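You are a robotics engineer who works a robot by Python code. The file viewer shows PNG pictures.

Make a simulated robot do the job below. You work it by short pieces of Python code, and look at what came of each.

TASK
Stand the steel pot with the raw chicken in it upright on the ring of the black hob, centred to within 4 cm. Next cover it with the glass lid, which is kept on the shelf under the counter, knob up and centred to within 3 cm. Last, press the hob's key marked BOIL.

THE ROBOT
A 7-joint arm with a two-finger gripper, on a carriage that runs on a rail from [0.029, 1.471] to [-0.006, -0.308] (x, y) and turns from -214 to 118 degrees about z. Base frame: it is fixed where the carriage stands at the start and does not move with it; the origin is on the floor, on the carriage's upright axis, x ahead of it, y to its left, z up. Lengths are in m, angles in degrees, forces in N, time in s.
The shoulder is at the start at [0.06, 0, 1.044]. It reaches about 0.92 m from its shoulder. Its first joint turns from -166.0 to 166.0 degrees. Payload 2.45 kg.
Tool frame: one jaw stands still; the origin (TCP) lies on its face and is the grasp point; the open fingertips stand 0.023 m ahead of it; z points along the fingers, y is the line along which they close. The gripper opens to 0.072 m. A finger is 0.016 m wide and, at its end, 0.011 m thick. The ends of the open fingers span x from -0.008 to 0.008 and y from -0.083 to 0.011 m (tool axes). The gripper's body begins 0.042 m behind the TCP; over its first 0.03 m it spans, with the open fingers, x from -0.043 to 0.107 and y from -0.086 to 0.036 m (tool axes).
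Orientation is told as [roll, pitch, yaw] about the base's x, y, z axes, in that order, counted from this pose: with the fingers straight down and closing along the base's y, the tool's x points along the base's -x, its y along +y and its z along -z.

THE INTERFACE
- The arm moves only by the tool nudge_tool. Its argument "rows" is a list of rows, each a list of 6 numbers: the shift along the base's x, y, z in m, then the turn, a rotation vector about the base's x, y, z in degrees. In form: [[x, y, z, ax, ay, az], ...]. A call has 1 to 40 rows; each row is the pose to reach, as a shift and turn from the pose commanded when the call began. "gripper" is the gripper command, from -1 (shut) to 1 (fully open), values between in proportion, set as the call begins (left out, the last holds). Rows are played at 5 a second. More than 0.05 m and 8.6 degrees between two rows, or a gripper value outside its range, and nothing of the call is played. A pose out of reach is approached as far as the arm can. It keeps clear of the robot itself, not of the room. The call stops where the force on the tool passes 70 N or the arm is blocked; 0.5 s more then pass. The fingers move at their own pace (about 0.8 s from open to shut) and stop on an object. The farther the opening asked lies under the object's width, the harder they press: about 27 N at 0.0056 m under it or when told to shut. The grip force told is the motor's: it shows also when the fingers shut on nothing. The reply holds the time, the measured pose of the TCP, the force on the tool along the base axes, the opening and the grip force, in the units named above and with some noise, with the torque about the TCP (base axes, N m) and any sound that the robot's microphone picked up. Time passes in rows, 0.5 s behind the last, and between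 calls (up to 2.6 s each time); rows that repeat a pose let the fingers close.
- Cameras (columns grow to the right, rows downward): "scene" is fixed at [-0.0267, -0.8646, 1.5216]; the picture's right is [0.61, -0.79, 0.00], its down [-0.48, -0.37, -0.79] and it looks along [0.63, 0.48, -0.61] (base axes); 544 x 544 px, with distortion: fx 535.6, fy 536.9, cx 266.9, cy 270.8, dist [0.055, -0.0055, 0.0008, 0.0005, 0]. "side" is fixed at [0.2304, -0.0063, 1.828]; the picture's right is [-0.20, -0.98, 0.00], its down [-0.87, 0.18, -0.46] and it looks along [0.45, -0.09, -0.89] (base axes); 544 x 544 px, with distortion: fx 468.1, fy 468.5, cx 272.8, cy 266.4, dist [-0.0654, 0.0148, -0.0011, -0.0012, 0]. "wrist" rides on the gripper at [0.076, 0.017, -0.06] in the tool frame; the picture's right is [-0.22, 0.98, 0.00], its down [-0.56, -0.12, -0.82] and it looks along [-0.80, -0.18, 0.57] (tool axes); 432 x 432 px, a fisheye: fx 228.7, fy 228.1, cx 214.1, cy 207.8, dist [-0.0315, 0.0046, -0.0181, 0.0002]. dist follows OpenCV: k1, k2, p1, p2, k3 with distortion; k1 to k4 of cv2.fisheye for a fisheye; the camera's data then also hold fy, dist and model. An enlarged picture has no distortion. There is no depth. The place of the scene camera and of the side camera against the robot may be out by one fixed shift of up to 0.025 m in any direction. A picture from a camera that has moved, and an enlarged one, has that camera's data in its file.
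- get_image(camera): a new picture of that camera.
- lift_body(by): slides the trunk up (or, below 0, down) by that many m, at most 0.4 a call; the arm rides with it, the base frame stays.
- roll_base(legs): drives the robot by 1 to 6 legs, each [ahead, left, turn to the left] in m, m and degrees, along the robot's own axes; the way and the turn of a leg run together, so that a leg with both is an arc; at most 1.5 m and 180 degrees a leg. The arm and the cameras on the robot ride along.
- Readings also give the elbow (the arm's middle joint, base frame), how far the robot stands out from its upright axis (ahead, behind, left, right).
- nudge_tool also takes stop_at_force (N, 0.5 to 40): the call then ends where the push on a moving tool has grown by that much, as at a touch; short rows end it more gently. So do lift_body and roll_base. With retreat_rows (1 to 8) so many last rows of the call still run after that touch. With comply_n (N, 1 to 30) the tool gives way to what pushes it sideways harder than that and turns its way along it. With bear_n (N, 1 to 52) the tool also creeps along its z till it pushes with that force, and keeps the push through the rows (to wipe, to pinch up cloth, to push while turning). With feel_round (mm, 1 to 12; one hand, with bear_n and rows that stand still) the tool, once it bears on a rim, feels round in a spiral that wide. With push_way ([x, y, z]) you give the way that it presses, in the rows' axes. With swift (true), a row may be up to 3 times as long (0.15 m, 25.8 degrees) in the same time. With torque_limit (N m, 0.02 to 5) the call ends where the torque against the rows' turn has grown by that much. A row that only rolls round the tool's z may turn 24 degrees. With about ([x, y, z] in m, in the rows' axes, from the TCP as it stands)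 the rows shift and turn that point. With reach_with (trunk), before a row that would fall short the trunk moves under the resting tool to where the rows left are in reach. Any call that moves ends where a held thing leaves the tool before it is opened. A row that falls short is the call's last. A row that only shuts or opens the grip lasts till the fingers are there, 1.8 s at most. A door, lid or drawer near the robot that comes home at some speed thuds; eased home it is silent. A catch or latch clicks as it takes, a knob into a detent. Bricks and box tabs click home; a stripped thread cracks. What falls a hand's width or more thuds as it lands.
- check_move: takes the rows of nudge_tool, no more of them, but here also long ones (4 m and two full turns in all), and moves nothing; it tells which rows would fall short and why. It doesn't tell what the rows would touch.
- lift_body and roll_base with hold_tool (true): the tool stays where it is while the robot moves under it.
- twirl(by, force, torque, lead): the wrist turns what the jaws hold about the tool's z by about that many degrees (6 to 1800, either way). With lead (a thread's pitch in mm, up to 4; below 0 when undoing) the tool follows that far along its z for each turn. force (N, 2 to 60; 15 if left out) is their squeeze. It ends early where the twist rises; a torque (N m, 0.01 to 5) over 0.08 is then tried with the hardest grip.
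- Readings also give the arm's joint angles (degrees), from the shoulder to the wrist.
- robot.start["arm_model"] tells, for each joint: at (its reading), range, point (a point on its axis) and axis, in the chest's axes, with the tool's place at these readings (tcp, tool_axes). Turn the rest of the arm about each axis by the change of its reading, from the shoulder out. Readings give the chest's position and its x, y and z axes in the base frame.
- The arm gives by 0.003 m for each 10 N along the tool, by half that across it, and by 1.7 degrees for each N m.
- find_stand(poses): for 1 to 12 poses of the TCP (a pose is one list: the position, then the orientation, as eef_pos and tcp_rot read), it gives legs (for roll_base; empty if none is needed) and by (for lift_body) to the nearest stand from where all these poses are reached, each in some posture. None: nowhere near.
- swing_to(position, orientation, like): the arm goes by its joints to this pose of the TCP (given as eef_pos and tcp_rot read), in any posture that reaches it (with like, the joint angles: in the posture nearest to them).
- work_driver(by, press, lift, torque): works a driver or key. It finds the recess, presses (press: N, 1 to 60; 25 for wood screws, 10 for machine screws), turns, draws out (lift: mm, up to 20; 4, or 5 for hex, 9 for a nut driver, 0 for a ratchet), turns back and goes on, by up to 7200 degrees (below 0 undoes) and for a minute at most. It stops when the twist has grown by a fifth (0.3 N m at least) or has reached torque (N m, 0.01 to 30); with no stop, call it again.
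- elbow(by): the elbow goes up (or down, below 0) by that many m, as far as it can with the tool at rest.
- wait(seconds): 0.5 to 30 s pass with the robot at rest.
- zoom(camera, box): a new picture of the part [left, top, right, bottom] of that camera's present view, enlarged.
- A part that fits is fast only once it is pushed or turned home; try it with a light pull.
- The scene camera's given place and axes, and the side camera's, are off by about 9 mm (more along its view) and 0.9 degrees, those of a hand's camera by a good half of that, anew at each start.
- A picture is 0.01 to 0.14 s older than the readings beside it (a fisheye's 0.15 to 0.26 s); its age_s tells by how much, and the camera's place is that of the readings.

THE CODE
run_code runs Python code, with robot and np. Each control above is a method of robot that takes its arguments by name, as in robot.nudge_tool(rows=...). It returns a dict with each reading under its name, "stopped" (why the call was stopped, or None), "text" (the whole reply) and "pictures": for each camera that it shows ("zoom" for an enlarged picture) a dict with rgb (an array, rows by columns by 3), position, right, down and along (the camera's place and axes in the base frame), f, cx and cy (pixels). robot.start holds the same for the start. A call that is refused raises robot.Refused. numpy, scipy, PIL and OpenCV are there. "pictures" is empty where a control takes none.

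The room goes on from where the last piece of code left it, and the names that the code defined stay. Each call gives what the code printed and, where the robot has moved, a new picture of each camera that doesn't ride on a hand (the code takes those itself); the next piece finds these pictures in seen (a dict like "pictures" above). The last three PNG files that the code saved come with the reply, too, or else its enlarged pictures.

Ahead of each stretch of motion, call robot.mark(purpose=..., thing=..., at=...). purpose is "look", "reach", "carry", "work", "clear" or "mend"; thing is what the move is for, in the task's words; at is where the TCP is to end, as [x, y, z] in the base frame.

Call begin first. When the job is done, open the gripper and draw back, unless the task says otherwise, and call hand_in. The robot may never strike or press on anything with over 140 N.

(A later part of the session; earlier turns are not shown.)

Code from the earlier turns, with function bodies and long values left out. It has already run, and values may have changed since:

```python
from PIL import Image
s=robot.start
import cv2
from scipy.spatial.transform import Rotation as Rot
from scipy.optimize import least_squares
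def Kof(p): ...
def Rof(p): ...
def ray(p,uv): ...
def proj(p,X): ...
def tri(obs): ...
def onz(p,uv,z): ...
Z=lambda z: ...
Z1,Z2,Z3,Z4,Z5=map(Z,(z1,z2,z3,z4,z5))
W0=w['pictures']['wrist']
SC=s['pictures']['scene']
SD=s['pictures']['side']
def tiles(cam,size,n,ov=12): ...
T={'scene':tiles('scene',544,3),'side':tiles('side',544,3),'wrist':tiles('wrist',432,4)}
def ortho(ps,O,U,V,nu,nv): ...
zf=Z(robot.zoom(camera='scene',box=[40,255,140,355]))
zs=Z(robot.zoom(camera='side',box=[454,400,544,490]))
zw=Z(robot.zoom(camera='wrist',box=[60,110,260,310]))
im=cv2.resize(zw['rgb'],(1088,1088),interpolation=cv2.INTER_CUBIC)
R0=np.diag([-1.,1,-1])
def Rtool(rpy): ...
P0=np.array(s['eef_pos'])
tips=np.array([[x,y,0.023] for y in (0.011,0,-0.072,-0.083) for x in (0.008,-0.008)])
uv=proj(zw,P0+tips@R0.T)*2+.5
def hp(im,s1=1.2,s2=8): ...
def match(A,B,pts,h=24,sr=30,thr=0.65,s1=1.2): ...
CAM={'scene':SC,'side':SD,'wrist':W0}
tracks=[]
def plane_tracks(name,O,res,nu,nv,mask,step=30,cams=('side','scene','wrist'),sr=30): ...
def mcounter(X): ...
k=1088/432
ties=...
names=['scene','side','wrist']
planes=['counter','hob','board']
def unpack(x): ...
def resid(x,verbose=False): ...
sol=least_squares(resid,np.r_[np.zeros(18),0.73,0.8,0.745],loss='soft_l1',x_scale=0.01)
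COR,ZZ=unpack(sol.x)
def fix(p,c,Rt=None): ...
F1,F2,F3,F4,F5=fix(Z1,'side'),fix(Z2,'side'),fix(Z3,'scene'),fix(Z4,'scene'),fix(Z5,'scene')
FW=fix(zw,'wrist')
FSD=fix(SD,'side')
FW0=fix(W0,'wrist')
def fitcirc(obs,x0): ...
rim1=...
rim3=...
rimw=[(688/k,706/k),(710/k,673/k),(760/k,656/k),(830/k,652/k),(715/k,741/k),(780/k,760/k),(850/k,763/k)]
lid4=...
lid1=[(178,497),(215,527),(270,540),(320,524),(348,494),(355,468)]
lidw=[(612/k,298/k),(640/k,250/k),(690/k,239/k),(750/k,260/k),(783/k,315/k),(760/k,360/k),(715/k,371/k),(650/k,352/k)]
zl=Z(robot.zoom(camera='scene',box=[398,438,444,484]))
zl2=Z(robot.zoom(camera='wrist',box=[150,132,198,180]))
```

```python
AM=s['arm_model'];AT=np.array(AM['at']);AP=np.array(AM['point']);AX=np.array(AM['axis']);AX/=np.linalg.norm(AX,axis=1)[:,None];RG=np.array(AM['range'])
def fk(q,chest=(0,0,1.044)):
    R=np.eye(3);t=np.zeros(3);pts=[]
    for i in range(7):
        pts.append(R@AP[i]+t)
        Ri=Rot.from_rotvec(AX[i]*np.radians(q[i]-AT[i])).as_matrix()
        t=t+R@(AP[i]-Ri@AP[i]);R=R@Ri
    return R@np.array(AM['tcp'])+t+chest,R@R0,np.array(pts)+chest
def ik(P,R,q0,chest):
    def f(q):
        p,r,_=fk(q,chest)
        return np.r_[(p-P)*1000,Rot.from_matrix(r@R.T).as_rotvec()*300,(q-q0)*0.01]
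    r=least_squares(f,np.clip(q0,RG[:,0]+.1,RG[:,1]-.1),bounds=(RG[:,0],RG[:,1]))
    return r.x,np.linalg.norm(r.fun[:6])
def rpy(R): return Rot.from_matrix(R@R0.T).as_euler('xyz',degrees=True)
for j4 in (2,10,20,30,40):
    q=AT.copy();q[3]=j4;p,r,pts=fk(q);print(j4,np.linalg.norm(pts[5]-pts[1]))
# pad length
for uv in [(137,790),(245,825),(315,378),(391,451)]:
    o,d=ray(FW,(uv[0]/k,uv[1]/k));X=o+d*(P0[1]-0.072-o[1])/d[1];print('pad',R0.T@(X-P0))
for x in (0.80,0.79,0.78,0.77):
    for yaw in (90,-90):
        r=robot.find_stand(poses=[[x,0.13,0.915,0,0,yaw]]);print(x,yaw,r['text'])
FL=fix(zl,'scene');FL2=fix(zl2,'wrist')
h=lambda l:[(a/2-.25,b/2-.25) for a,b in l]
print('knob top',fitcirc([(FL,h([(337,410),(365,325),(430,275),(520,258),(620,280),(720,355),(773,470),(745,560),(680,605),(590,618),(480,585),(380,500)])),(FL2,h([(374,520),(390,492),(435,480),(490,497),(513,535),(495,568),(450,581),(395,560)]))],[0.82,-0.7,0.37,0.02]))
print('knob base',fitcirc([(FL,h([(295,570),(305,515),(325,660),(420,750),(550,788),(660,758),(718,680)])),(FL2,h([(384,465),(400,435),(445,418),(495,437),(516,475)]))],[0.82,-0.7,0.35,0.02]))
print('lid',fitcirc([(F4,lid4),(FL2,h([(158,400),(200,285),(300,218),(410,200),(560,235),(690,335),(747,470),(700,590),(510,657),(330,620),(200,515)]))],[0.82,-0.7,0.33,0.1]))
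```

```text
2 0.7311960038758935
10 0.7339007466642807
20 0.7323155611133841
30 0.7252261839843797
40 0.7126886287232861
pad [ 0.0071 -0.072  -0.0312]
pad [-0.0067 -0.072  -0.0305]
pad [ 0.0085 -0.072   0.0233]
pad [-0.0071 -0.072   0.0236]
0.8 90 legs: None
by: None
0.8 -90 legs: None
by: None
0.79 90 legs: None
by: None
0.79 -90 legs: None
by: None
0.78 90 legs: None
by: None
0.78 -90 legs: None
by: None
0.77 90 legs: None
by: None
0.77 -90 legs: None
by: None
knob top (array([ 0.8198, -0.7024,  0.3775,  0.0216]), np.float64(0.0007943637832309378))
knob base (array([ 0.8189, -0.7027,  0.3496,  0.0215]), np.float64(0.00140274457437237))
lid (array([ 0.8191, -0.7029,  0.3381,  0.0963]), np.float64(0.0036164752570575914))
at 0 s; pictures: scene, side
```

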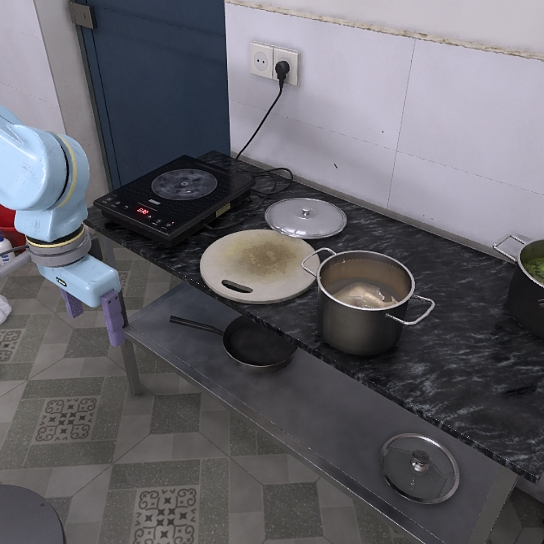

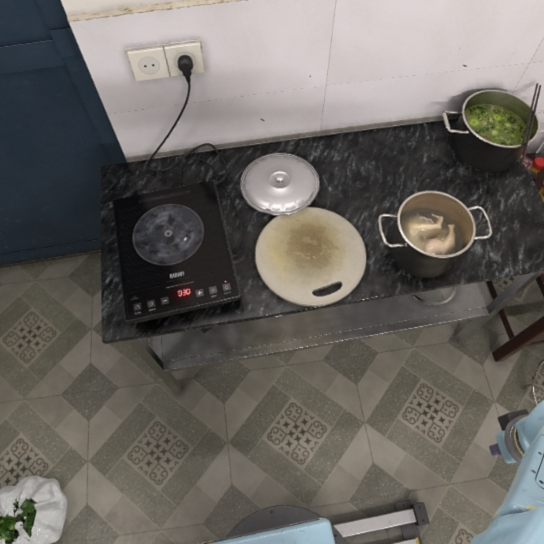

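```python
def row(P,R,Pc,Rc): return list(np.array(P)-Pc)+list(Rot.from_matrix(R@Rc.T).as_rotvec(degrees=True))
for x in (0.80,0.79,0.78,0.77,0.75,0.72):
    for yaw in (-90,):
        r=robot.check_move(rows=[row([0.6,0,0.95],Rtool([0,0,yaw]),P0,R0),row([x,0,0.905],Rtool([0,0,yaw]),P0,R0)]);print(x,yaw,r['text'])
for x in (0.76,0.75,0.74,0.72,0.70):
    r=robot.find_stand(poses=[[x,0.13,0.915,0,0,-90]]);print(x,r['text'])
```

```text
0.8 -90 would fall short: row 2 (row 2: the arm is stretched; short by 0.011 m and 0.0 degrees; no clear posture reaches the last pose from here; it does with the tool turned by [21.0, -21.0, 0.0] degrees about the base axes; with reach_with the robot looks for a place from which the rows are in reach)
0.79 -90 every row is in reach
0.78 -90 every row is in reach
0.77 -90 every row is in reach
0.75 -90 every row is in reach
0.72 -90 every row is in reach
0.76 legs: None
by: None
0.75 legs: [[0.0011, 0.0556, 0.0]]
by: 0.0
0.74 legs: [[0.0011, 0.0556, 0.0]]
by: 0.0
0.72 legs: [[0.0011, 0.0556, 0.0]]
by: 0.0
0.7 legs: [[0.0011, 0.0556, 0.0]]
by: 0.0
at 0 s; pictures: scene, side
```

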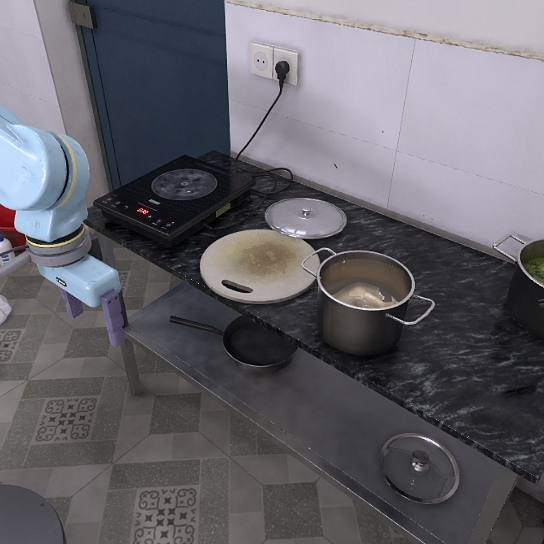

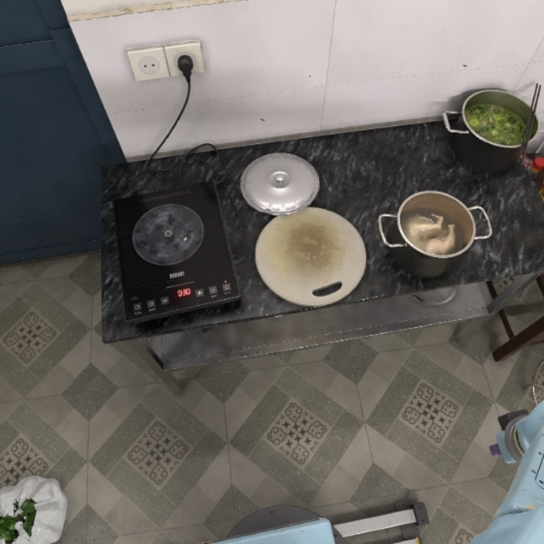

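```python
PC=np.array([0.750,-0.521])
def oncyl(p,uv,c,R,far=True):
    o,d=ray(p,uv);a=d[:2]@d[:2];b=2*(o[:2]-c)@d[:2];cc=(o[:2]-c)@(o[:2]-c)-R*R
    t=(-b+(1 if far else -1)*np.sqrt(b*b-4*a*cc))/(2*a);return o+t*d
print('water',oncyl(F1,(220,173),PC,0.088),oncyl(F3,(240,198),PC,0.088))
print('inner rim',[np.linalg.norm(onz(F1,u,0.88)[:2]-PC) for u in [(133,205),(250,112),(418,250),(300,350)]],[np.linalg.norm(onz(F3,u,0.88)[:2]-PC) for u in [(101,190),(230,109),(415,222),(290,299)]])
def axdist(p,uv,c):
    o,d=ray(p,uv);n=np.array([-d[1],d[0]])/np.linalg.norm(d[:2]);t=(c-o[:2])@d[:2]/(d[:2]@d[:2]);return round(abs((c-o[:2])@n),4),round((o+t*d)[2],3)
print('wall',[axdist(F3,u,PC) for u in [(96,235),(92,300),(91,350),(403,280),(385,360)]],[axdist(FW,(u[0]/k,u[1]/k),PC) for u in [(708,620),(716,545)]])
print('chicken',tri([(F1,(256,194)),(F3,(304,231))]),tri([(F1,(256,194)),(F3,(348,259))]),tri([(F1,(200,189)),(F3,(304,231))]),tri([(F1,(186,277)),(F3,(200,255))]))
# draw check
def circ(c,z,R,n=90): a=np.linspace(0,2*np.pi,n);return np.c_[c[0]+R*np.cos(a),c[1]+R*np.sin(a),np.full(n,z)]
def draw(p,curves,sc=2):
    im=cv2.resize(p['rgb'],None,fx=sc,fy=sc,interpolation=cv2.INTER_CUBIC)
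    for X in curves:
        for u in (proj(p,X)+.5)*sc-.5:
            if np.all(np.abs(u)<5000): cv2.circle(im,(int(round(u[0])),int(round(u[1]))),2,(255,0,0),-1)
    return im
Image.fromarray(np.hstack([draw(p,[circ(PC,0.88,0.0955),circ(PC,0.7505,0.088)],1.5) for p in (F1,F3)])).save('a.png')
for yaw in (-90,90):
    q=AT.copy();ch=np.array([-0.006,-0.28,1.044]);Pa=P0+[-0.006,-0.28,0]
    for t in np.linspace(0,1,20): q,e=ik(Pa+t*(np.array([0.66,-0.52,0.85])-Pa),Rtool([0,0,yaw*t]),q,ch)
    print(yaw,q,e,fk(q,ch)[2][3])
    for t in np.linspace(0,1,20): q,e=ik(np.array([0.66,-0.52,0.95])+t*np.array([0.115,0.24,-0.04]),Rtool([0,0,yaw]),q,ch)
    print(yaw,q,e,fk(q,ch)[2][3])
zc=Z(robot.zoom(camera='wrist',box=[10,40,160,190]))
Image.fromarray(zc['rgb']).resize((864,864),Image.LANCZOS).save('b.png')
print('stand',onz(FW0,(75,88),0),onz(FSD,(543,385),0))
```

```text
water [ 0.8366 -0.5364  0.8104] [ 0.825  -0.475   0.8114]
inner rim [np.float64(0.0896012016722092), np.float64(0.0893362233855686), np.float64(0.09026609767184114), np.float64(0.08980321762484754)] [np.float64(0.089755922650451), np.float64(0.08891651824849368), np.float64(0.08981738944787536), np.float64(0.08883474863828077)]
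wall [(np.float64(0.0904), np.float64(0.842)), (np.float64(0.0895), np.float64(0.791)), (np.float64(0.0876), np.float64(0.749)), (np.float64(0.0898), np.float64(0.843)), (np.float64(0.0894), np.float64(0.78))] [(np.float64(0.0875), np.float64(0.813)), (np.float64(0.0878), np.float64(0.745))]
chicken (array([ 0.795 , -0.5372,  0.8383]), array([0.0042, 0.0042])) (array([ 0.8167, -0.5563,  0.8083]), array([0.0003, 0.0003])) (array([ 0.829 , -0.5204,  0.8053]), array([0.0006, 0.0006])) (array([ 0.7602, -0.4848,  0.8115]), array([0.0002, 0.0002]))
-90 [17.1635 61.7611 -8.9933 67.23   -6.1772 60.5037 45.9941] 0.0004035715648740596 [ 0.411  -0.3966  1.2027]
-90 [ -3.0344  72.0626 -12.1778  32.5657 -14.9289  90.6938  59.4542] 0.0008684683685118135 [ 0.4515 -0.2671  1.1334]
90 [  33.8939   63.9411   25.497    67.2188  -45.6362   64.1056 -112.2221] 0.0005792261868564955 [ 0.3784 -0.4782  1.1912]
90 [   5.6343   72.8555   23.098    32.5653  -49.9567   91.9312 -110.4885] 0.0009274435872846586 [ 0.4518 -0.3042  1.13  ]
stand [ 0.3775 -1.2464  0.    ] [ 0.4186 -1.1485  0.    ]
at 0 s; pictures: a.png, b.png
```

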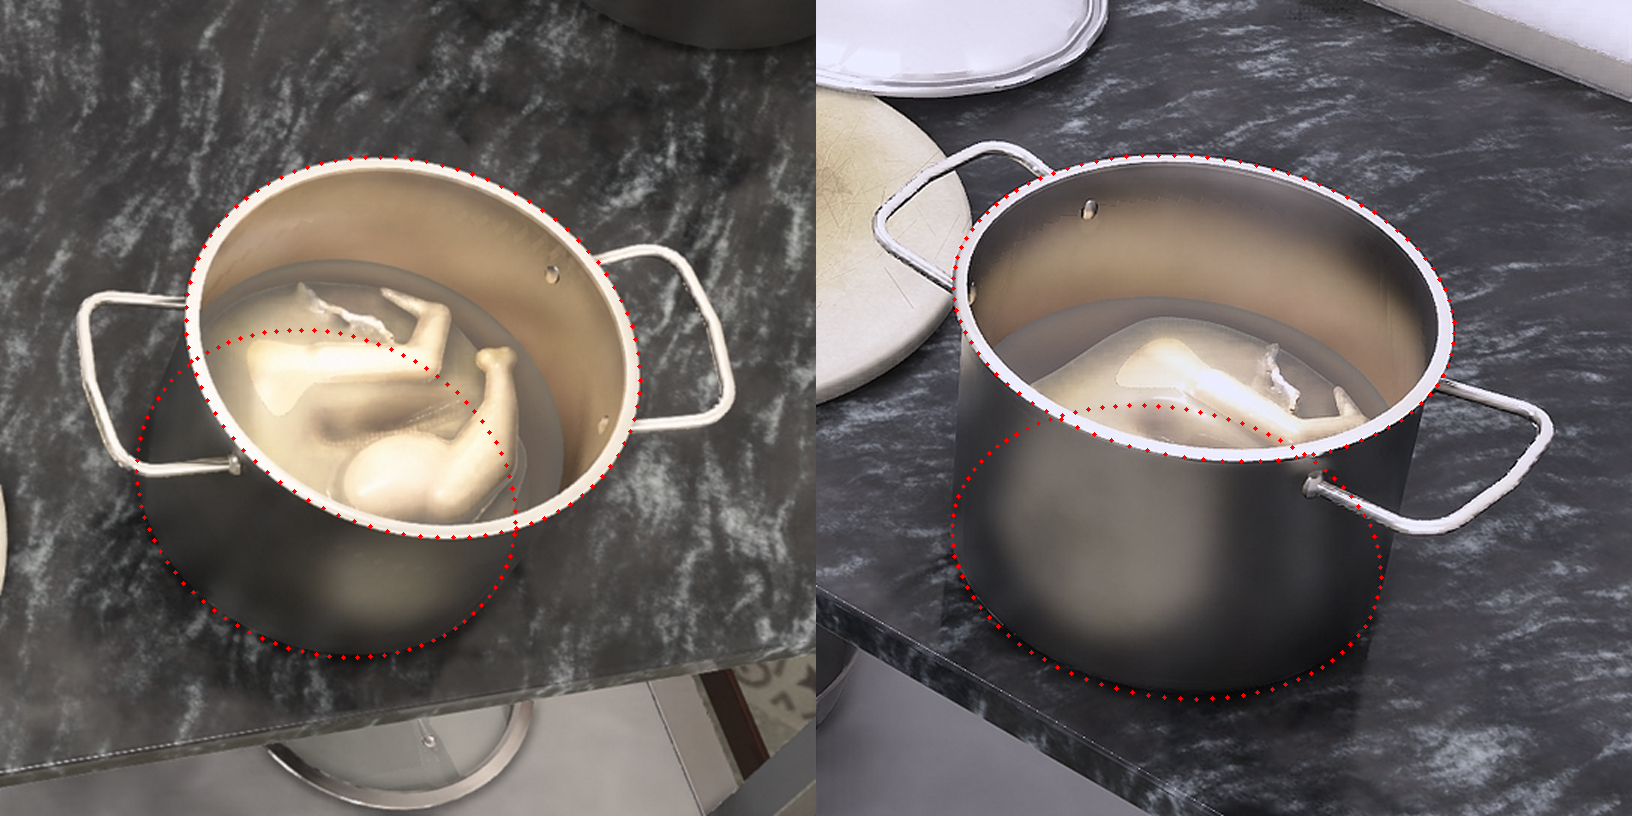

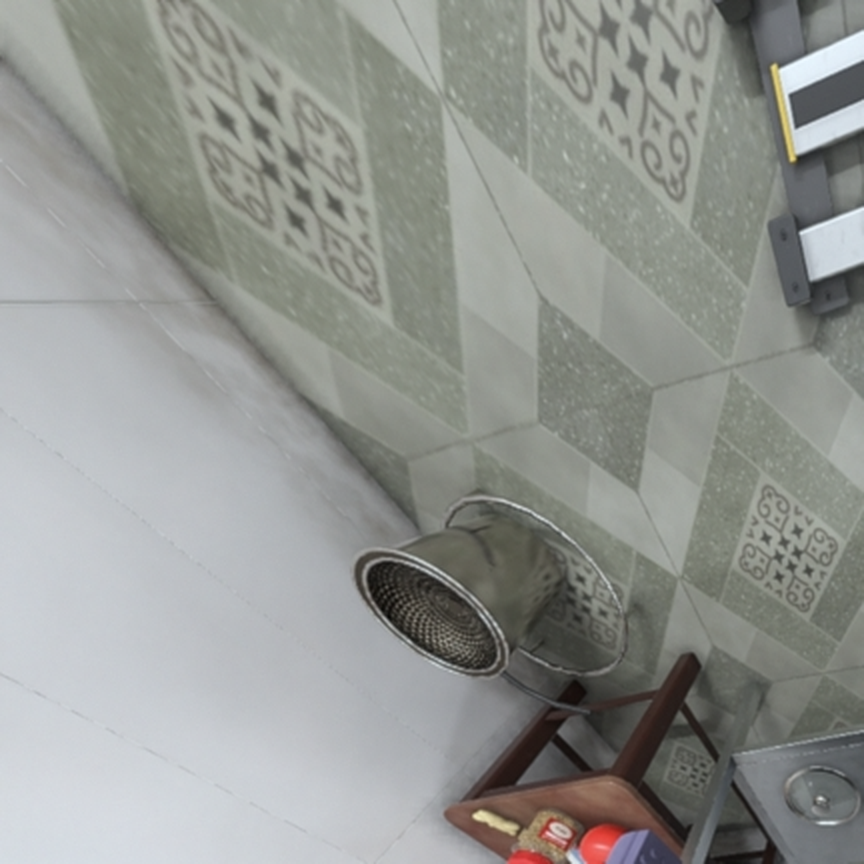

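```python
from scipy.interpolate import PchipInterpolator
from scipy.spatial.transform import Slerp
class St: pass
S=St()
def sync(r): S.P=np.array(r['eef_pos'],float);S.R=Rtool(r['tcp_rot']);S.r=r
def brief(r): print(r['text'])
def plan(way,vmax=0.042,wmax=7.5,blend=0.05,hold=0,ramp=3):
    Ps=np.array([S.P]+[np.array(p,float) for p,_ in way]);Rs=[S.R]
    for _,R in way: Rs.append(Rs[-1] if R is None else R)
    Rs=Rot.from_matrix(np.array(Rs))
    c=np.maximum(np.maximum(np.linalg.norm(np.diff(Ps,axis=0),axis=1)/vmax,np.degrees((Rs[1:]*Rs[:-1].inv()).magnitude())/wmax),1e-3)
    u=np.r_[0,np.cumsum(c)];N=1000;uu=np.linspace(0,u[-1],N)
    PP=np.c_[[np.interp(uu,u,Ps[:,i]) for i in range(3)]].T
    Q=Slerp(u,Rs)(uu).as_quat()
    for i in range(1,N):
        if Q[i]@Q[i-1]<0:Q[i]*=-1
    Y=np.c_[PP,Q];hw=min(int(blend/vmax/u[-1]*N),N//2-1)
    if len(way)>1 and hw>0:
        Yp=np.r_[2*Y[0]-Y[hw:0:-1],Y,2*Y[-1]-Y[-2:-hw-2:-1]]
        Y=np.c_[[np.convolve(Yp[:,i],np.ones(2*hw+1)/(2*hw+1),'valid') for i in range(7)]].T
    n=1
    while True:
        i=np.arange(n);v=np.minimum(1,np.minimum((i+.6)/ramp,(n-i-.4)/ramp))
        if v.sum()>=u[-1]:break
        n+=1
    t=np.cumsum(v)/v.sum()*u[-1]
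    Yt=np.c_[[np.interp(t,uu,Y[:,i]) for i in range(7)]].T
    rows=[row(y[:3],Rot.from_quat(y[3:]).as_matrix(),S.P,S.R) for y in Yt]
    rows+= [rows[-1]]*hold
    return [[float(a) for a in r_] for r_ in rows],Ps[-1],Rs[-1].as_matrix()
def go(way,vmax=0.042,wmax=7.5,blend=0.05,hold=0,ramp=3,check=True,**kw):
    rows,P,R=plan(way,vmax,wmax,blend,hold,ramp)
    if check:
        c=robot.check_move(rows=rows)['text']
        if 'every row is in reach' not in c: raise RuntimeError(c)
    r=robot.nudge_tool(rows=rows,**kw);S.r=r
    if r['stopped']: sync(r)
    else: S.P,S.R=P,R
    print(len(rows),'rows; cmd',S.P,rpy(S.R));brief(r);return r
robot.mark(purpose='reach',thing='steel pot with the raw chicken',at=[0.661,-0.521,0.845])
r=robot.roll_base(legs=[[-0.0055,-0.28,0]]);brief(r);sync(r)
RP=Rtool([0,0,-90])
if not r['stopped']:
    r=go([([0.64,-0.53,0.985],Rtool([0,0,-86])),([0.673,-0.521,0.935],RP)],gripper=0.2)
    W1=robot.get_image(camera='wrist')['pictures']['wrist'];FW1=fix(W1,'wrist')
    Image.fromarray(draw(FW1,[circ(PC,0.88,0.0955)],2.5)).save('a.png')
```

```text
time: 2.2
eef_pos: [0.2276, -0.6607, 1.0868]
tcp_rot: [0.0, 0.0, 0.0]
wrist_force: [-0.9, 0.3, 0.3]
wrist_torque: [0.01, -0.01, 0.03]
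grip_width: 0.072
grip_force: 0.0
joint angles: [75.0, 13.1, 11.6, 113.8, -20.1, 62.5, -78.7]
elbow: [0.0943, -0.4077, 1.431]
trunk travel left (down, up): [-0.527, 0.063]
robot x, y, heading: [-0.0035, -0.2894, 0.1]
stands out: [0.292, 0.228, 1.972, 0.459]
chest position: [-0.0052, -0.2887, 1.0444]
chest axes: [[1.0, 0.0, 0.0001], [0.0, 1.0, 0.0002], [-0.0001, -0.0002, 1.0]]
16 rows; cmd [ 0.673 -0.521  0.935] [  0.   0. -90.]
time: 5.9
eef_pos: [0.6726, -0.5218, 0.9367]
tcp_rot: [0.1, 0.1, -90.0]
wrist_force: [0.0, 0.2, -0.1]
wrist_torque: [0.0, 0.01, 0.02]
grip_width: 0.0432
grip_force: 0.0
joint angles: [18.6, 56.3, -4.4, 62.0, -16.0, 72.7, 46.7]
elbow: [0.3945, -0.4087, 1.2372]
joints allow a turn about the tool's z of: [200.0, -240.0]
trunk travel left (down, up): [-0.527, 0.063]
robot x, y, heading: [-0.0087, -0.2903, 0.1]
stands out: [0.744, 0.228, 1.972, 0.298]
chest position: [-0.0052, -0.2891, 1.0442]
chest axes: [[1.0, 0.0001, 0.0002], [-0.0001, 1.0, 0.0], [-0.0002, 0.0, 1.0]]
at 6 s; pictures: scene, side, a.png
```

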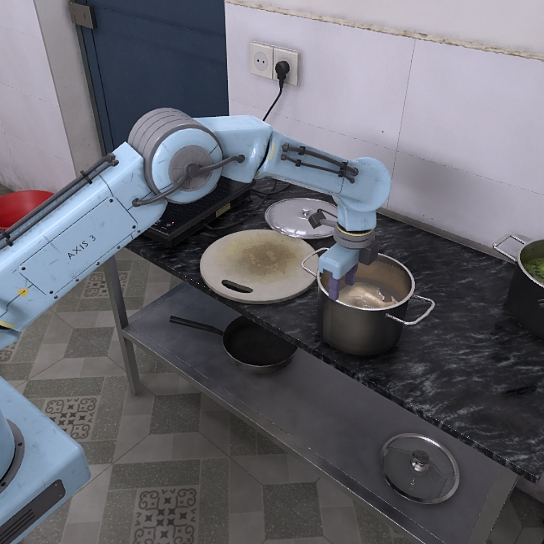

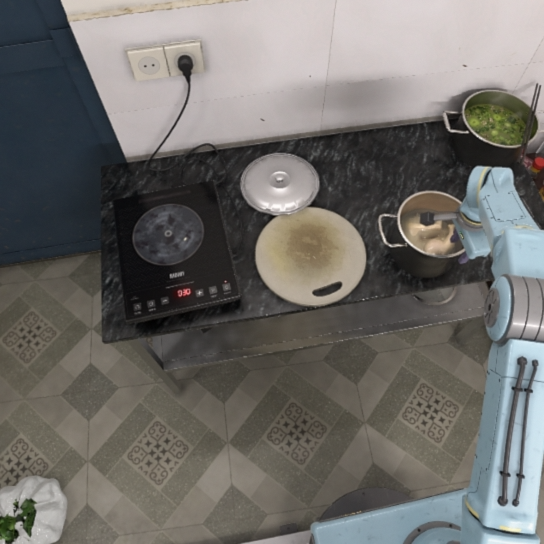

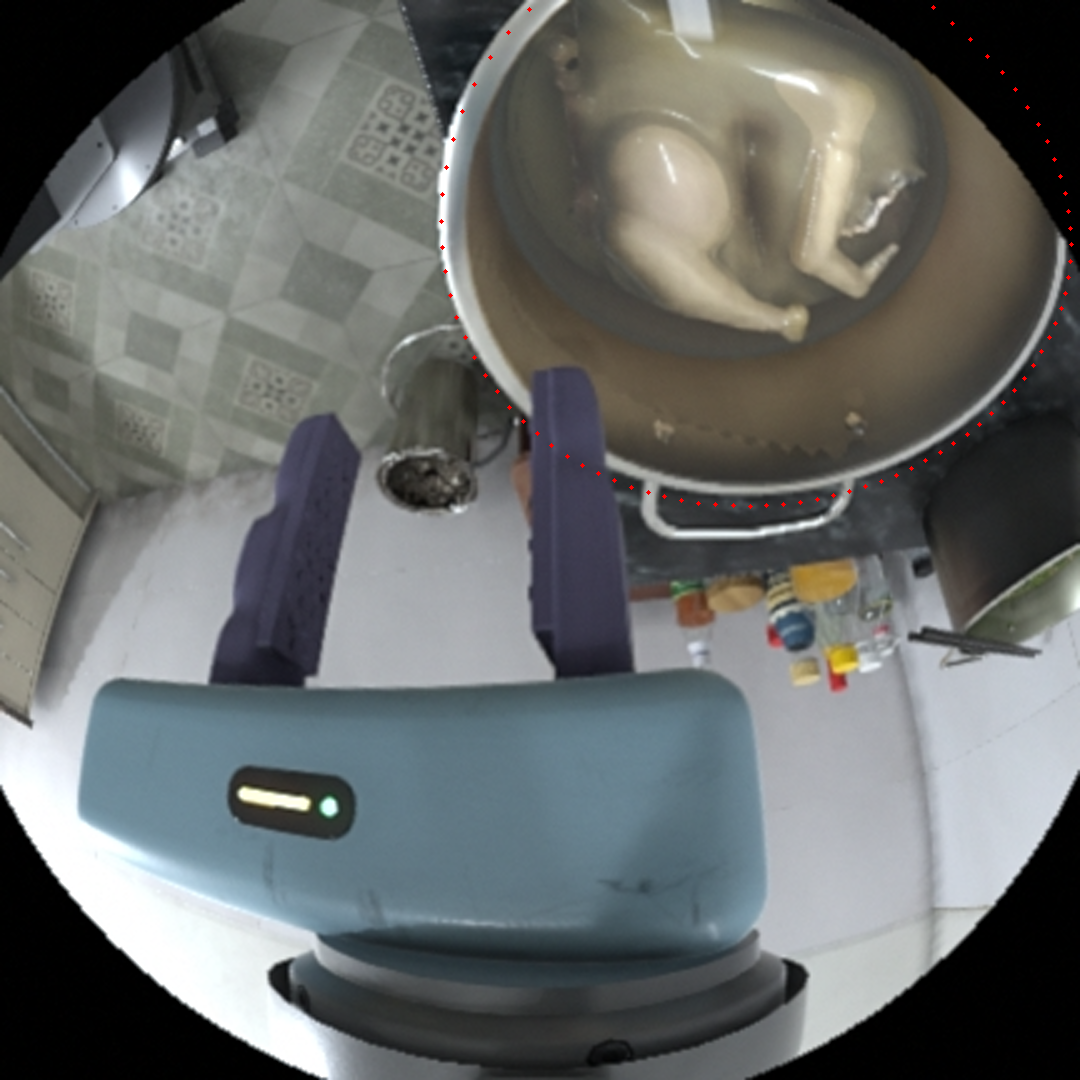

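```python
zg=Z(robot.zoom(camera='scene',box=[300,230,390,320]))
zg2=Z(robot.zoom(camera='side',box=[410,180,500,270]))
P1=np.array(S.r['eef_pos']);R1=Rtool(S.r['tcp_rot'])
def tipsw(P,R,g): return P+np.array([[x,y,0.023] for y in (0.011,0,-g,-g-0.011) for x in (0.008,-0.008)])@R.T
Image.fromarray(draw(fix(zg,'scene'),[tipsw(P1,R1,0.0432)])).save('a.png')
Image.fromarray(draw(fix(zg2,'side'),[tipsw(P1,R1,0.0432)])).save('b.png')
ws=[robot.get_image(camera='wrist') for i in range(6)]
print(ws[0].keys());print([x['pictures']['wrist']['position'] for x in ws],W1['position'])
hh=lambda l,sc:[((a+.5)/sc-.5,(b+.5)/sc-.5) for a,b in l]
rw=hh([(520,9),(468,85),(442,170),(441,250),(463,340),(500,395),(620,470),(745,494),(870,478),(960,430),(1030,350),(1063,270)],2.5)
pts=np.array([onz(FW1,u,0.88) for u in rw]);f=least_squares(lambda x:np.linalg.norm(pts[:,:2]-x[:2],axis=1)-x[2],[0.75,-0.52,0.095]);print(f.x,f.fun)
T1=tiles('wrist',432,4)
```

```text
dict_keys(['stopped', 'text', 'taken', 'pictures'])
[array([ 0.6914, -0.4464,  0.9959]), array([ 0.6914, -0.4464,  0.9959]), array([ 0.6914, -0.4464,  0.9959]), array([ 0.6914, -0.4464,  0.9959]), array([ 0.6914, -0.4464,  0.9959]), array([ 0.6914, -0.4464,  0.9959])] [ 0.6914 -0.4464  0.9959]
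[ 0.748  -0.5177  0.0931] [-0.0002 -0.0002 -0.0002 -0.0001  0.0012  0.0012 -0.0018 -0.0016  0.0018
  0.0012 -0.0015  0.0002]
at 6 s; pictures: a.png, b.png
```

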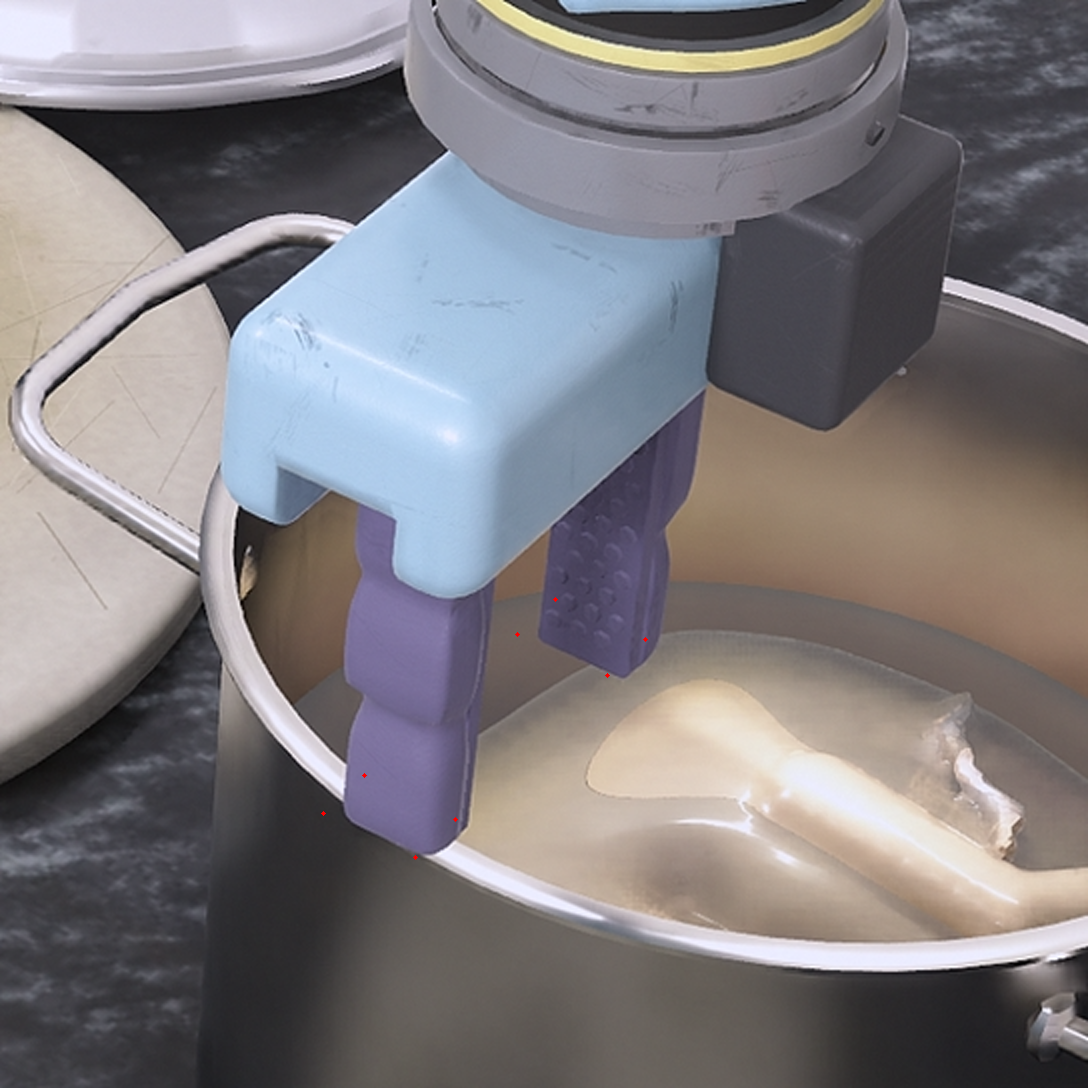

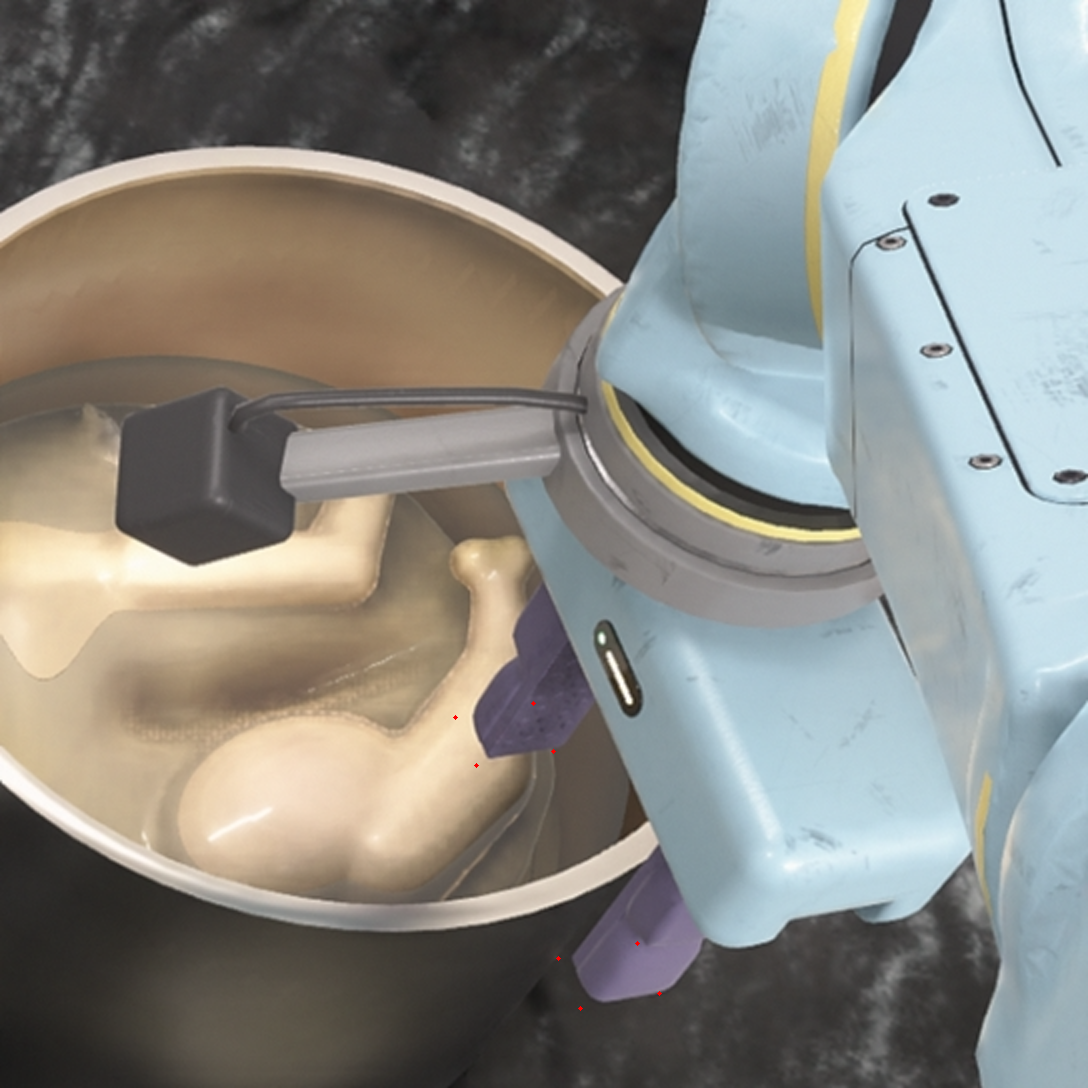

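```python
ties=[(c,d,t) for c,d,t in ties[:9]]
P1m=(P1+S.P)/2+[0,0,0.0003]
def tie(c,p,uv,t,P,R): ties.append((c,ray(p,hh([uv],2)[0])[1],R0.T@(P+R@np.array(t)-P0)))
tie('scene',zg,(538,638),[0.008,0,0.023],P1m,R1);tie('scene',zg,(627,680),[-0.008,0,0.023],P1m,R1)
tie('side',zg2,(491,759),[0.008,0,0.023],P1m,R1);tie('side',zg2,(564,745),[-0.008,0,0.023],P1m,R1)
sol=least_squares(resid,sol.x,loss='soft_l1',x_scale=0.01)
resid(sol.x,True);COR,ZZ=unpack(sol.x)
for i,c in enumerate(names): print(c,sol.x[6*i:6*i+3],np.degrees(sol.x[6*i+3:6*i+6]))
print(ZZ)
F1,F2,F3,F4,F5=fix(Z1,'side'),fix(Z2,'side'),fix(Z3,'scene'),fix(Z4,'scene'),fix(Z5,'scene')
FW=fix(zw,'wrist');FSC=fix(SC,'scene');FSD=fix(SD,'side');FW0=fix(W0,'wrist');FW1=fix(W1,'wrist');FL=fix(zl,'scene');FL2=fix(zl2,'wrist')
RING=tri([(F2,(234,199)),(F5,(299,177))])[0];BOIL=tri([(F2,(128.5,446)),(F5,(73,224))])[0]
POT=fitcirc([(F1,rim1),(F3,rim3)],[0.75,-0.5,0.89,0.1])[0]
KN=fitcirc([(FL,h([(337,410),(365,325),(430,275),(520,258),(620,280),(720,355),(773,470),(745,560),(680,605),(590,618),(480,585),(380,500)])),(FL2,h([(374,520),(390,492),(435,480),(490,497),(513,535),(495,568),(450,581),(395,560)]))],[0.82,-0.7,0.37,0.02])[0]
print(RING,BOIL,POT,KN)
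Image.fromarray(draw(FW1,[circ(POT[:2],POT[2],0.0955)],2.5)).save('a.png')
```

```text
0.17069506569039208 [-0.3  0.1 -0.1 -0.4  0.6  0.4 -0.2  0.1 -0.  -0.3  0.4  0.2  0.1 -0.3
  0.1  0.3 -0.3  0.1  0.9  0.8  0.6  0.5  0.6 -0.1  0.7  0.9 -0.2 -0.2
 -0.5 -0.5 -0.1 -0.4 -0.4 -0.5 -0.4  0.   0.1 -0.6  0.4]
scene [ 0.0019 -0.0171  0.009 ] [-0.0845 -0.4698  0.9194]
side [-0.0002 -0.0077  0.0079] [0.1656 0.3441 0.7314]
wrist [-0.0025 -0.0003  0.0005] [-0.0924 -0.0266  0.1587]
{'counter': np.float64(0.7500351094013787), 'hob': np.float64(0.8111429837915956), 'board': np.float64(0.761733902517307), 'floor': 0.0}
[0.8866 0.1339 0.8112] [0.6987 0.224  0.8122] [ 0.7502 -0.5174  0.8793  0.0955] [ 0.8209 -0.6982  0.3772  0.0216]
at 6 s; pictures: a.png
```

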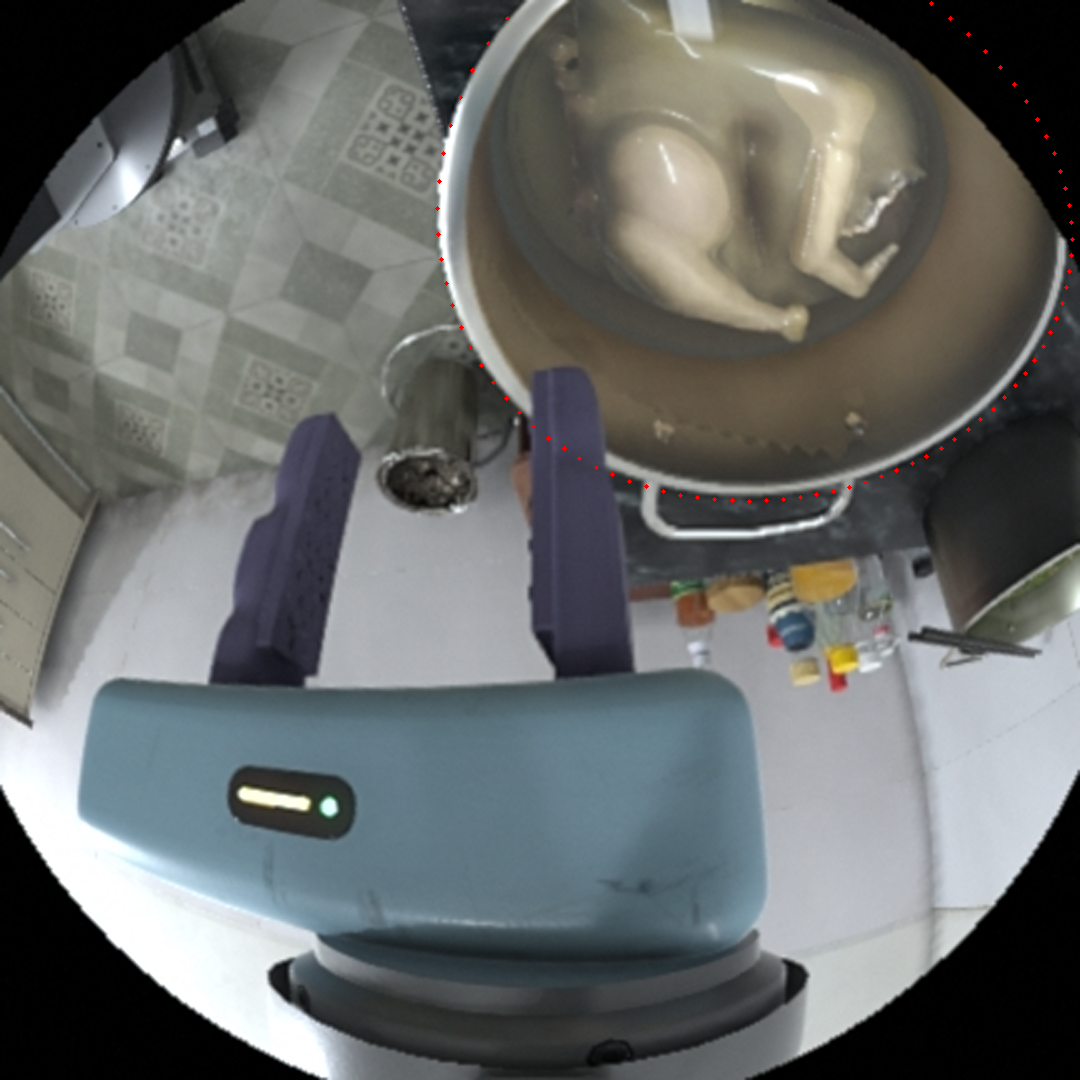

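```python
robot.mark(purpose='reach',thing='steel pot with the raw chicken',at=[0.6625,-0.5174,0.843])
r=go([([0.669,-0.5174,0.885],RP),([0.6625,-0.5174,0.843],RP)],vmax=0.02,blend=0.02,ramp=2)
if not r['stopped'] and np.linalg.norm(r['wrist_force'])<6:
    r=robot.nudge_tool(rows=[[0]*6],gripper=-1);brief(r);S.r=r
W2=robot.get_image(camera='wrist')['pictures']['wrist']
Image.fromarray(draw(fix(W2,'wrist'),[circ(POT[:2],POT[2],0.0955)],2.5)).save('a.png')
zg=Z(robot.zoom(camera='scene',box=[290,220,450,380]))
Image.fromarray(draw(fix(zg,'scene'),[circ(POT[:2],POT[2],0.0955)])).save('b.png')
```

```text
7 rows; cmd [ 0.6625 -0.5174  0.843 ] [  0.   0. -90.]
time: 7.7
eef_pos: [0.663, -0.5183, 0.8444]
tcp_rot: [0.5, 0.0, -90.0]
wrist_force: [5.8, -0.6, 2.5]
wrist_torque: [0.0, -0.18, -0.04]
grip_width: 0.0432
grip_force: 0.0
joint angles: [18.9, 61.7, -3.8, 68.0, -11.0, 58.6, 50.7]
elbow: [0.4093, -0.4107, 1.2022]
joints allow a turn about the tool's z of: [180.0, -250.0]
trunk travel left (down, up): [-0.527, 0.063]
robot x, y, heading: [-0.0087, -0.2903, 0.1]
stands out: [0.731, 0.228, 1.972, 0.295]
chest position: [-0.0048, -0.2891, 1.0442]
chest axes: [[1.0, 0.0001, -0.0003], [-0.0001, 1.0, 0.0], [0.0003, 0.0, 1.0]]
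at 8 s; pictures: scene, side, a.png, b.png
```

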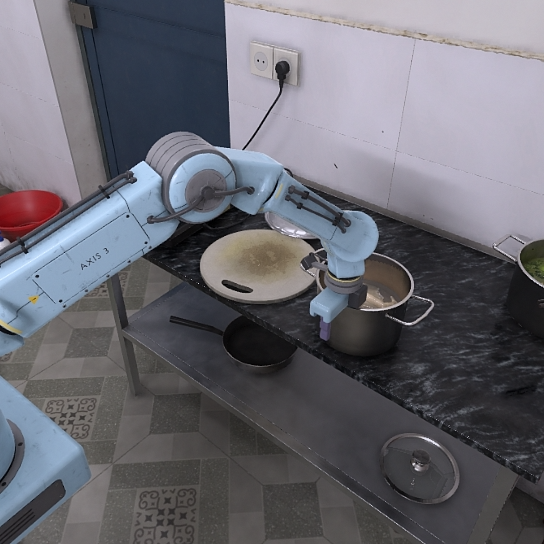

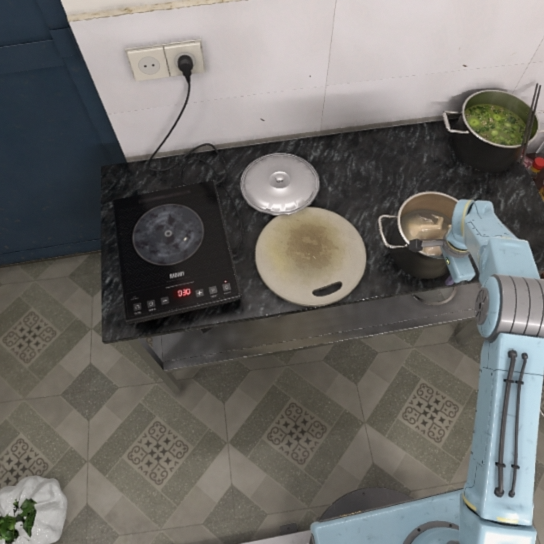

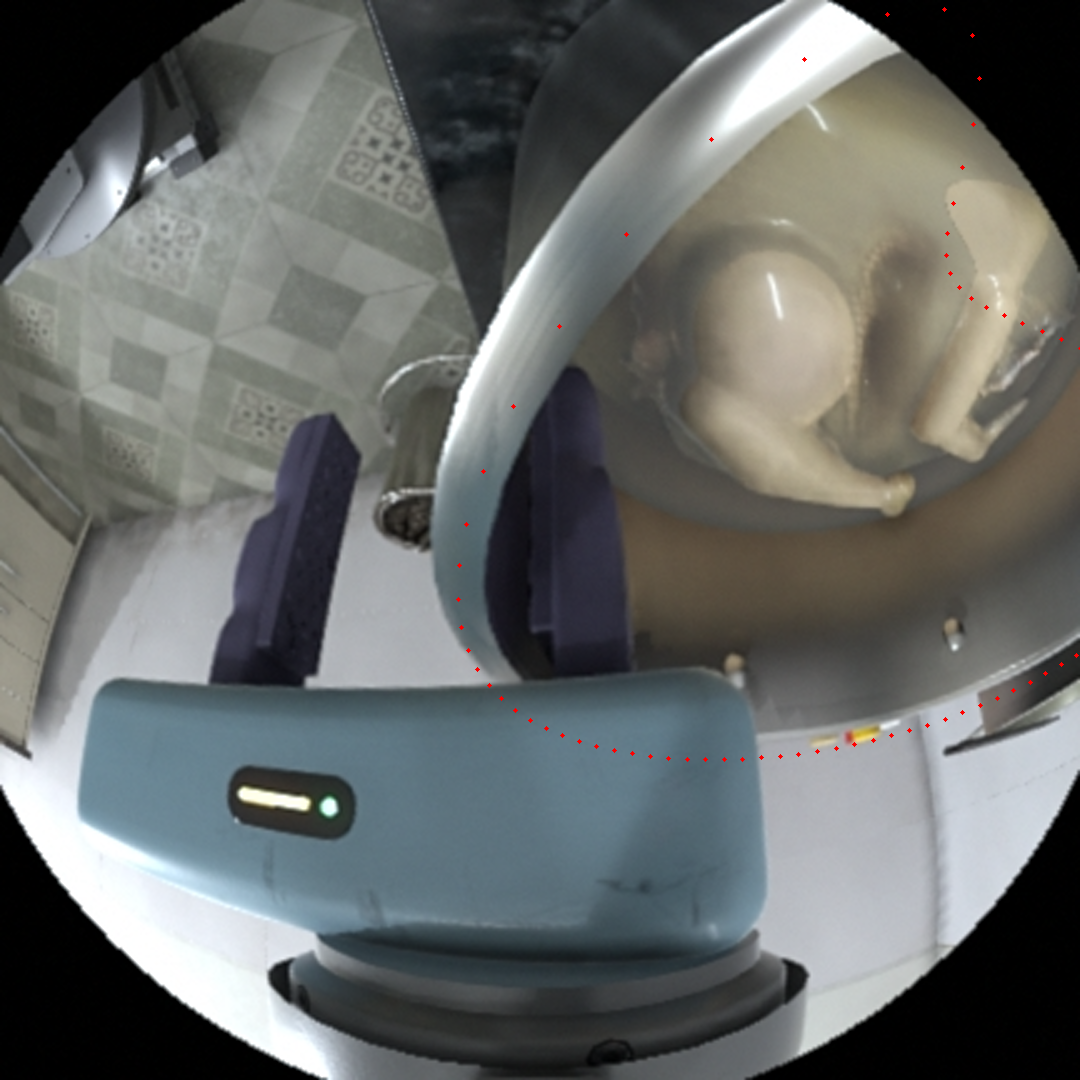

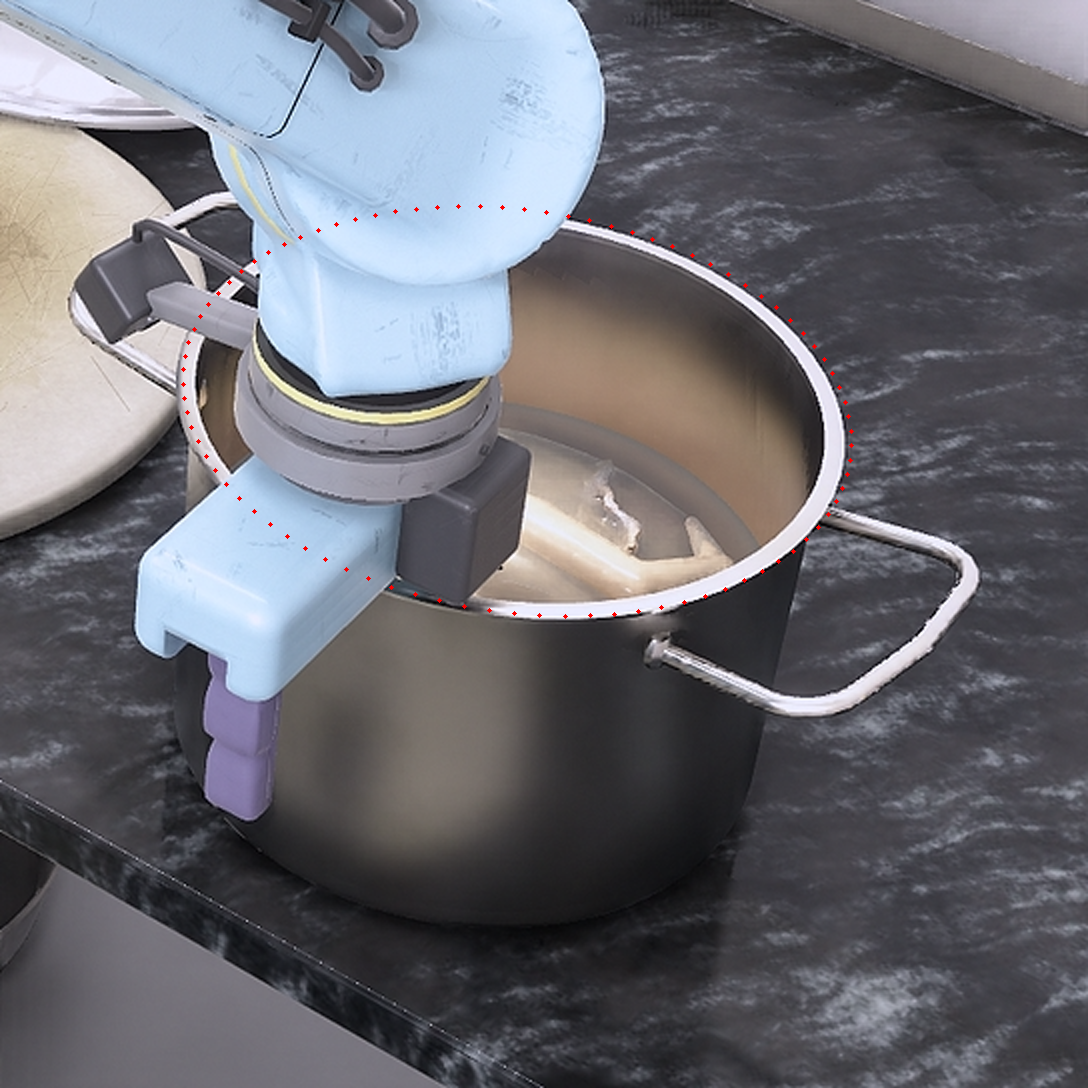

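```python
r=robot.nudge_tool(rows=[[0]*6],gripper=-1);brief(r);S.r=r
if r['grip_force']>20 and r['grip_width']<0.016:
    robot.mark(purpose='carry',thing='steel pot with the raw chicken',at=[0.797,0.134,0.905])
    r=go([([0.666,-0.5174,0.875],RP)],vmax=0.008,ramp=2,hold=2)
W3=robot.get_image(camera='wrist')['pictures']['wrist']
Image.fromarray(draw(fix(W3,'wrist'),[],2.5)).save('a.png')
zg=Z(robot.zoom(camera='scene',box=[290,210,450,370]));zg2=Z(robot.zoom(camera='side',box=[365,165,505,305]))
Image.fromarray(draw(fix(zg,'scene'),[circ(POT[:2],POT[2]+0.032,0.0955)])).save('b.png')
Image.fromarray(draw(fix(zg2,'side'),[circ(POT[:2],POT[2]+0.032,0.0955)])).save('c.png')
```

```text
time: 8.6
eef_pos: [0.6626, -0.5199, 0.8435]
tcp_rot: [1.4, 0.2, -90.7]
wrist_force: [3.3, -3.3, 0.1]
mean force: [3.06, -0.69, 1.58]
wrist_torque: [-0.17, -0.61, -0.39]
grip_width: 0.0042
grip_force: 24.8
joint angles: [19.3, 61.3, -3.5, 69.0, -10.0, 56.8, 51.2]
elbow: [0.4066, -0.4149, 1.2019]
joints allow a turn about the tool's z of: [180.0, -250.0]
trunk travel left (down, up): [-0.527, 0.063]
robot x, y, heading: [-0.0087, -0.2904, 0.1]
stands out: [0.727, 0.228, 1.972, 0.297]
chest position: [-0.0055, -0.2878, 1.0441]
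chest axes: [[1.0, -0.0003, -0.0002], [0.0003, 1.0, 0.0002], [0.0002, -0.0002, 1.0]]
8 rows; cmd [ 0.666  -0.5174  0.875 ] [  0.   0. -90.]
time: 10.8
eef_pos: [0.6643, -0.5176, 0.8746]
tcp_rot: [-0.6, -0.1, -89.8]
wrist_force: [1.4, -1.4, -12.6]
mean force: [0.62, -0.05, -13.13]
wrist_torque: [-0.23, 1.12, -0.17]
grip_width: 0.0036
grip_force: 24.7
joint angles: [18.3, 59.4, -4.6, 67.0, -12.6, 63.5, 49.2]
elbow: [0.4058, -0.4062, 1.2176]
joints allow a turn about the tool's z of: [200.0, -240.0]
trunk travel left (down, up): [-0.527, 0.063]
robot x, y, heading: [-0.0087, -0.2903, 0.1]
stands out: [0.736, 0.228, 1.972, 0.294]
chest position: [-0.0043, -0.2885, 1.0441]
chest axes: [[1.0, 0.0001, -0.001], [-0.0001, 1.0, 0.0003], [0.001, -0.0003, 1.0]]
at 11 s; pictures: scene, side, a.png, b.png, c.png
```

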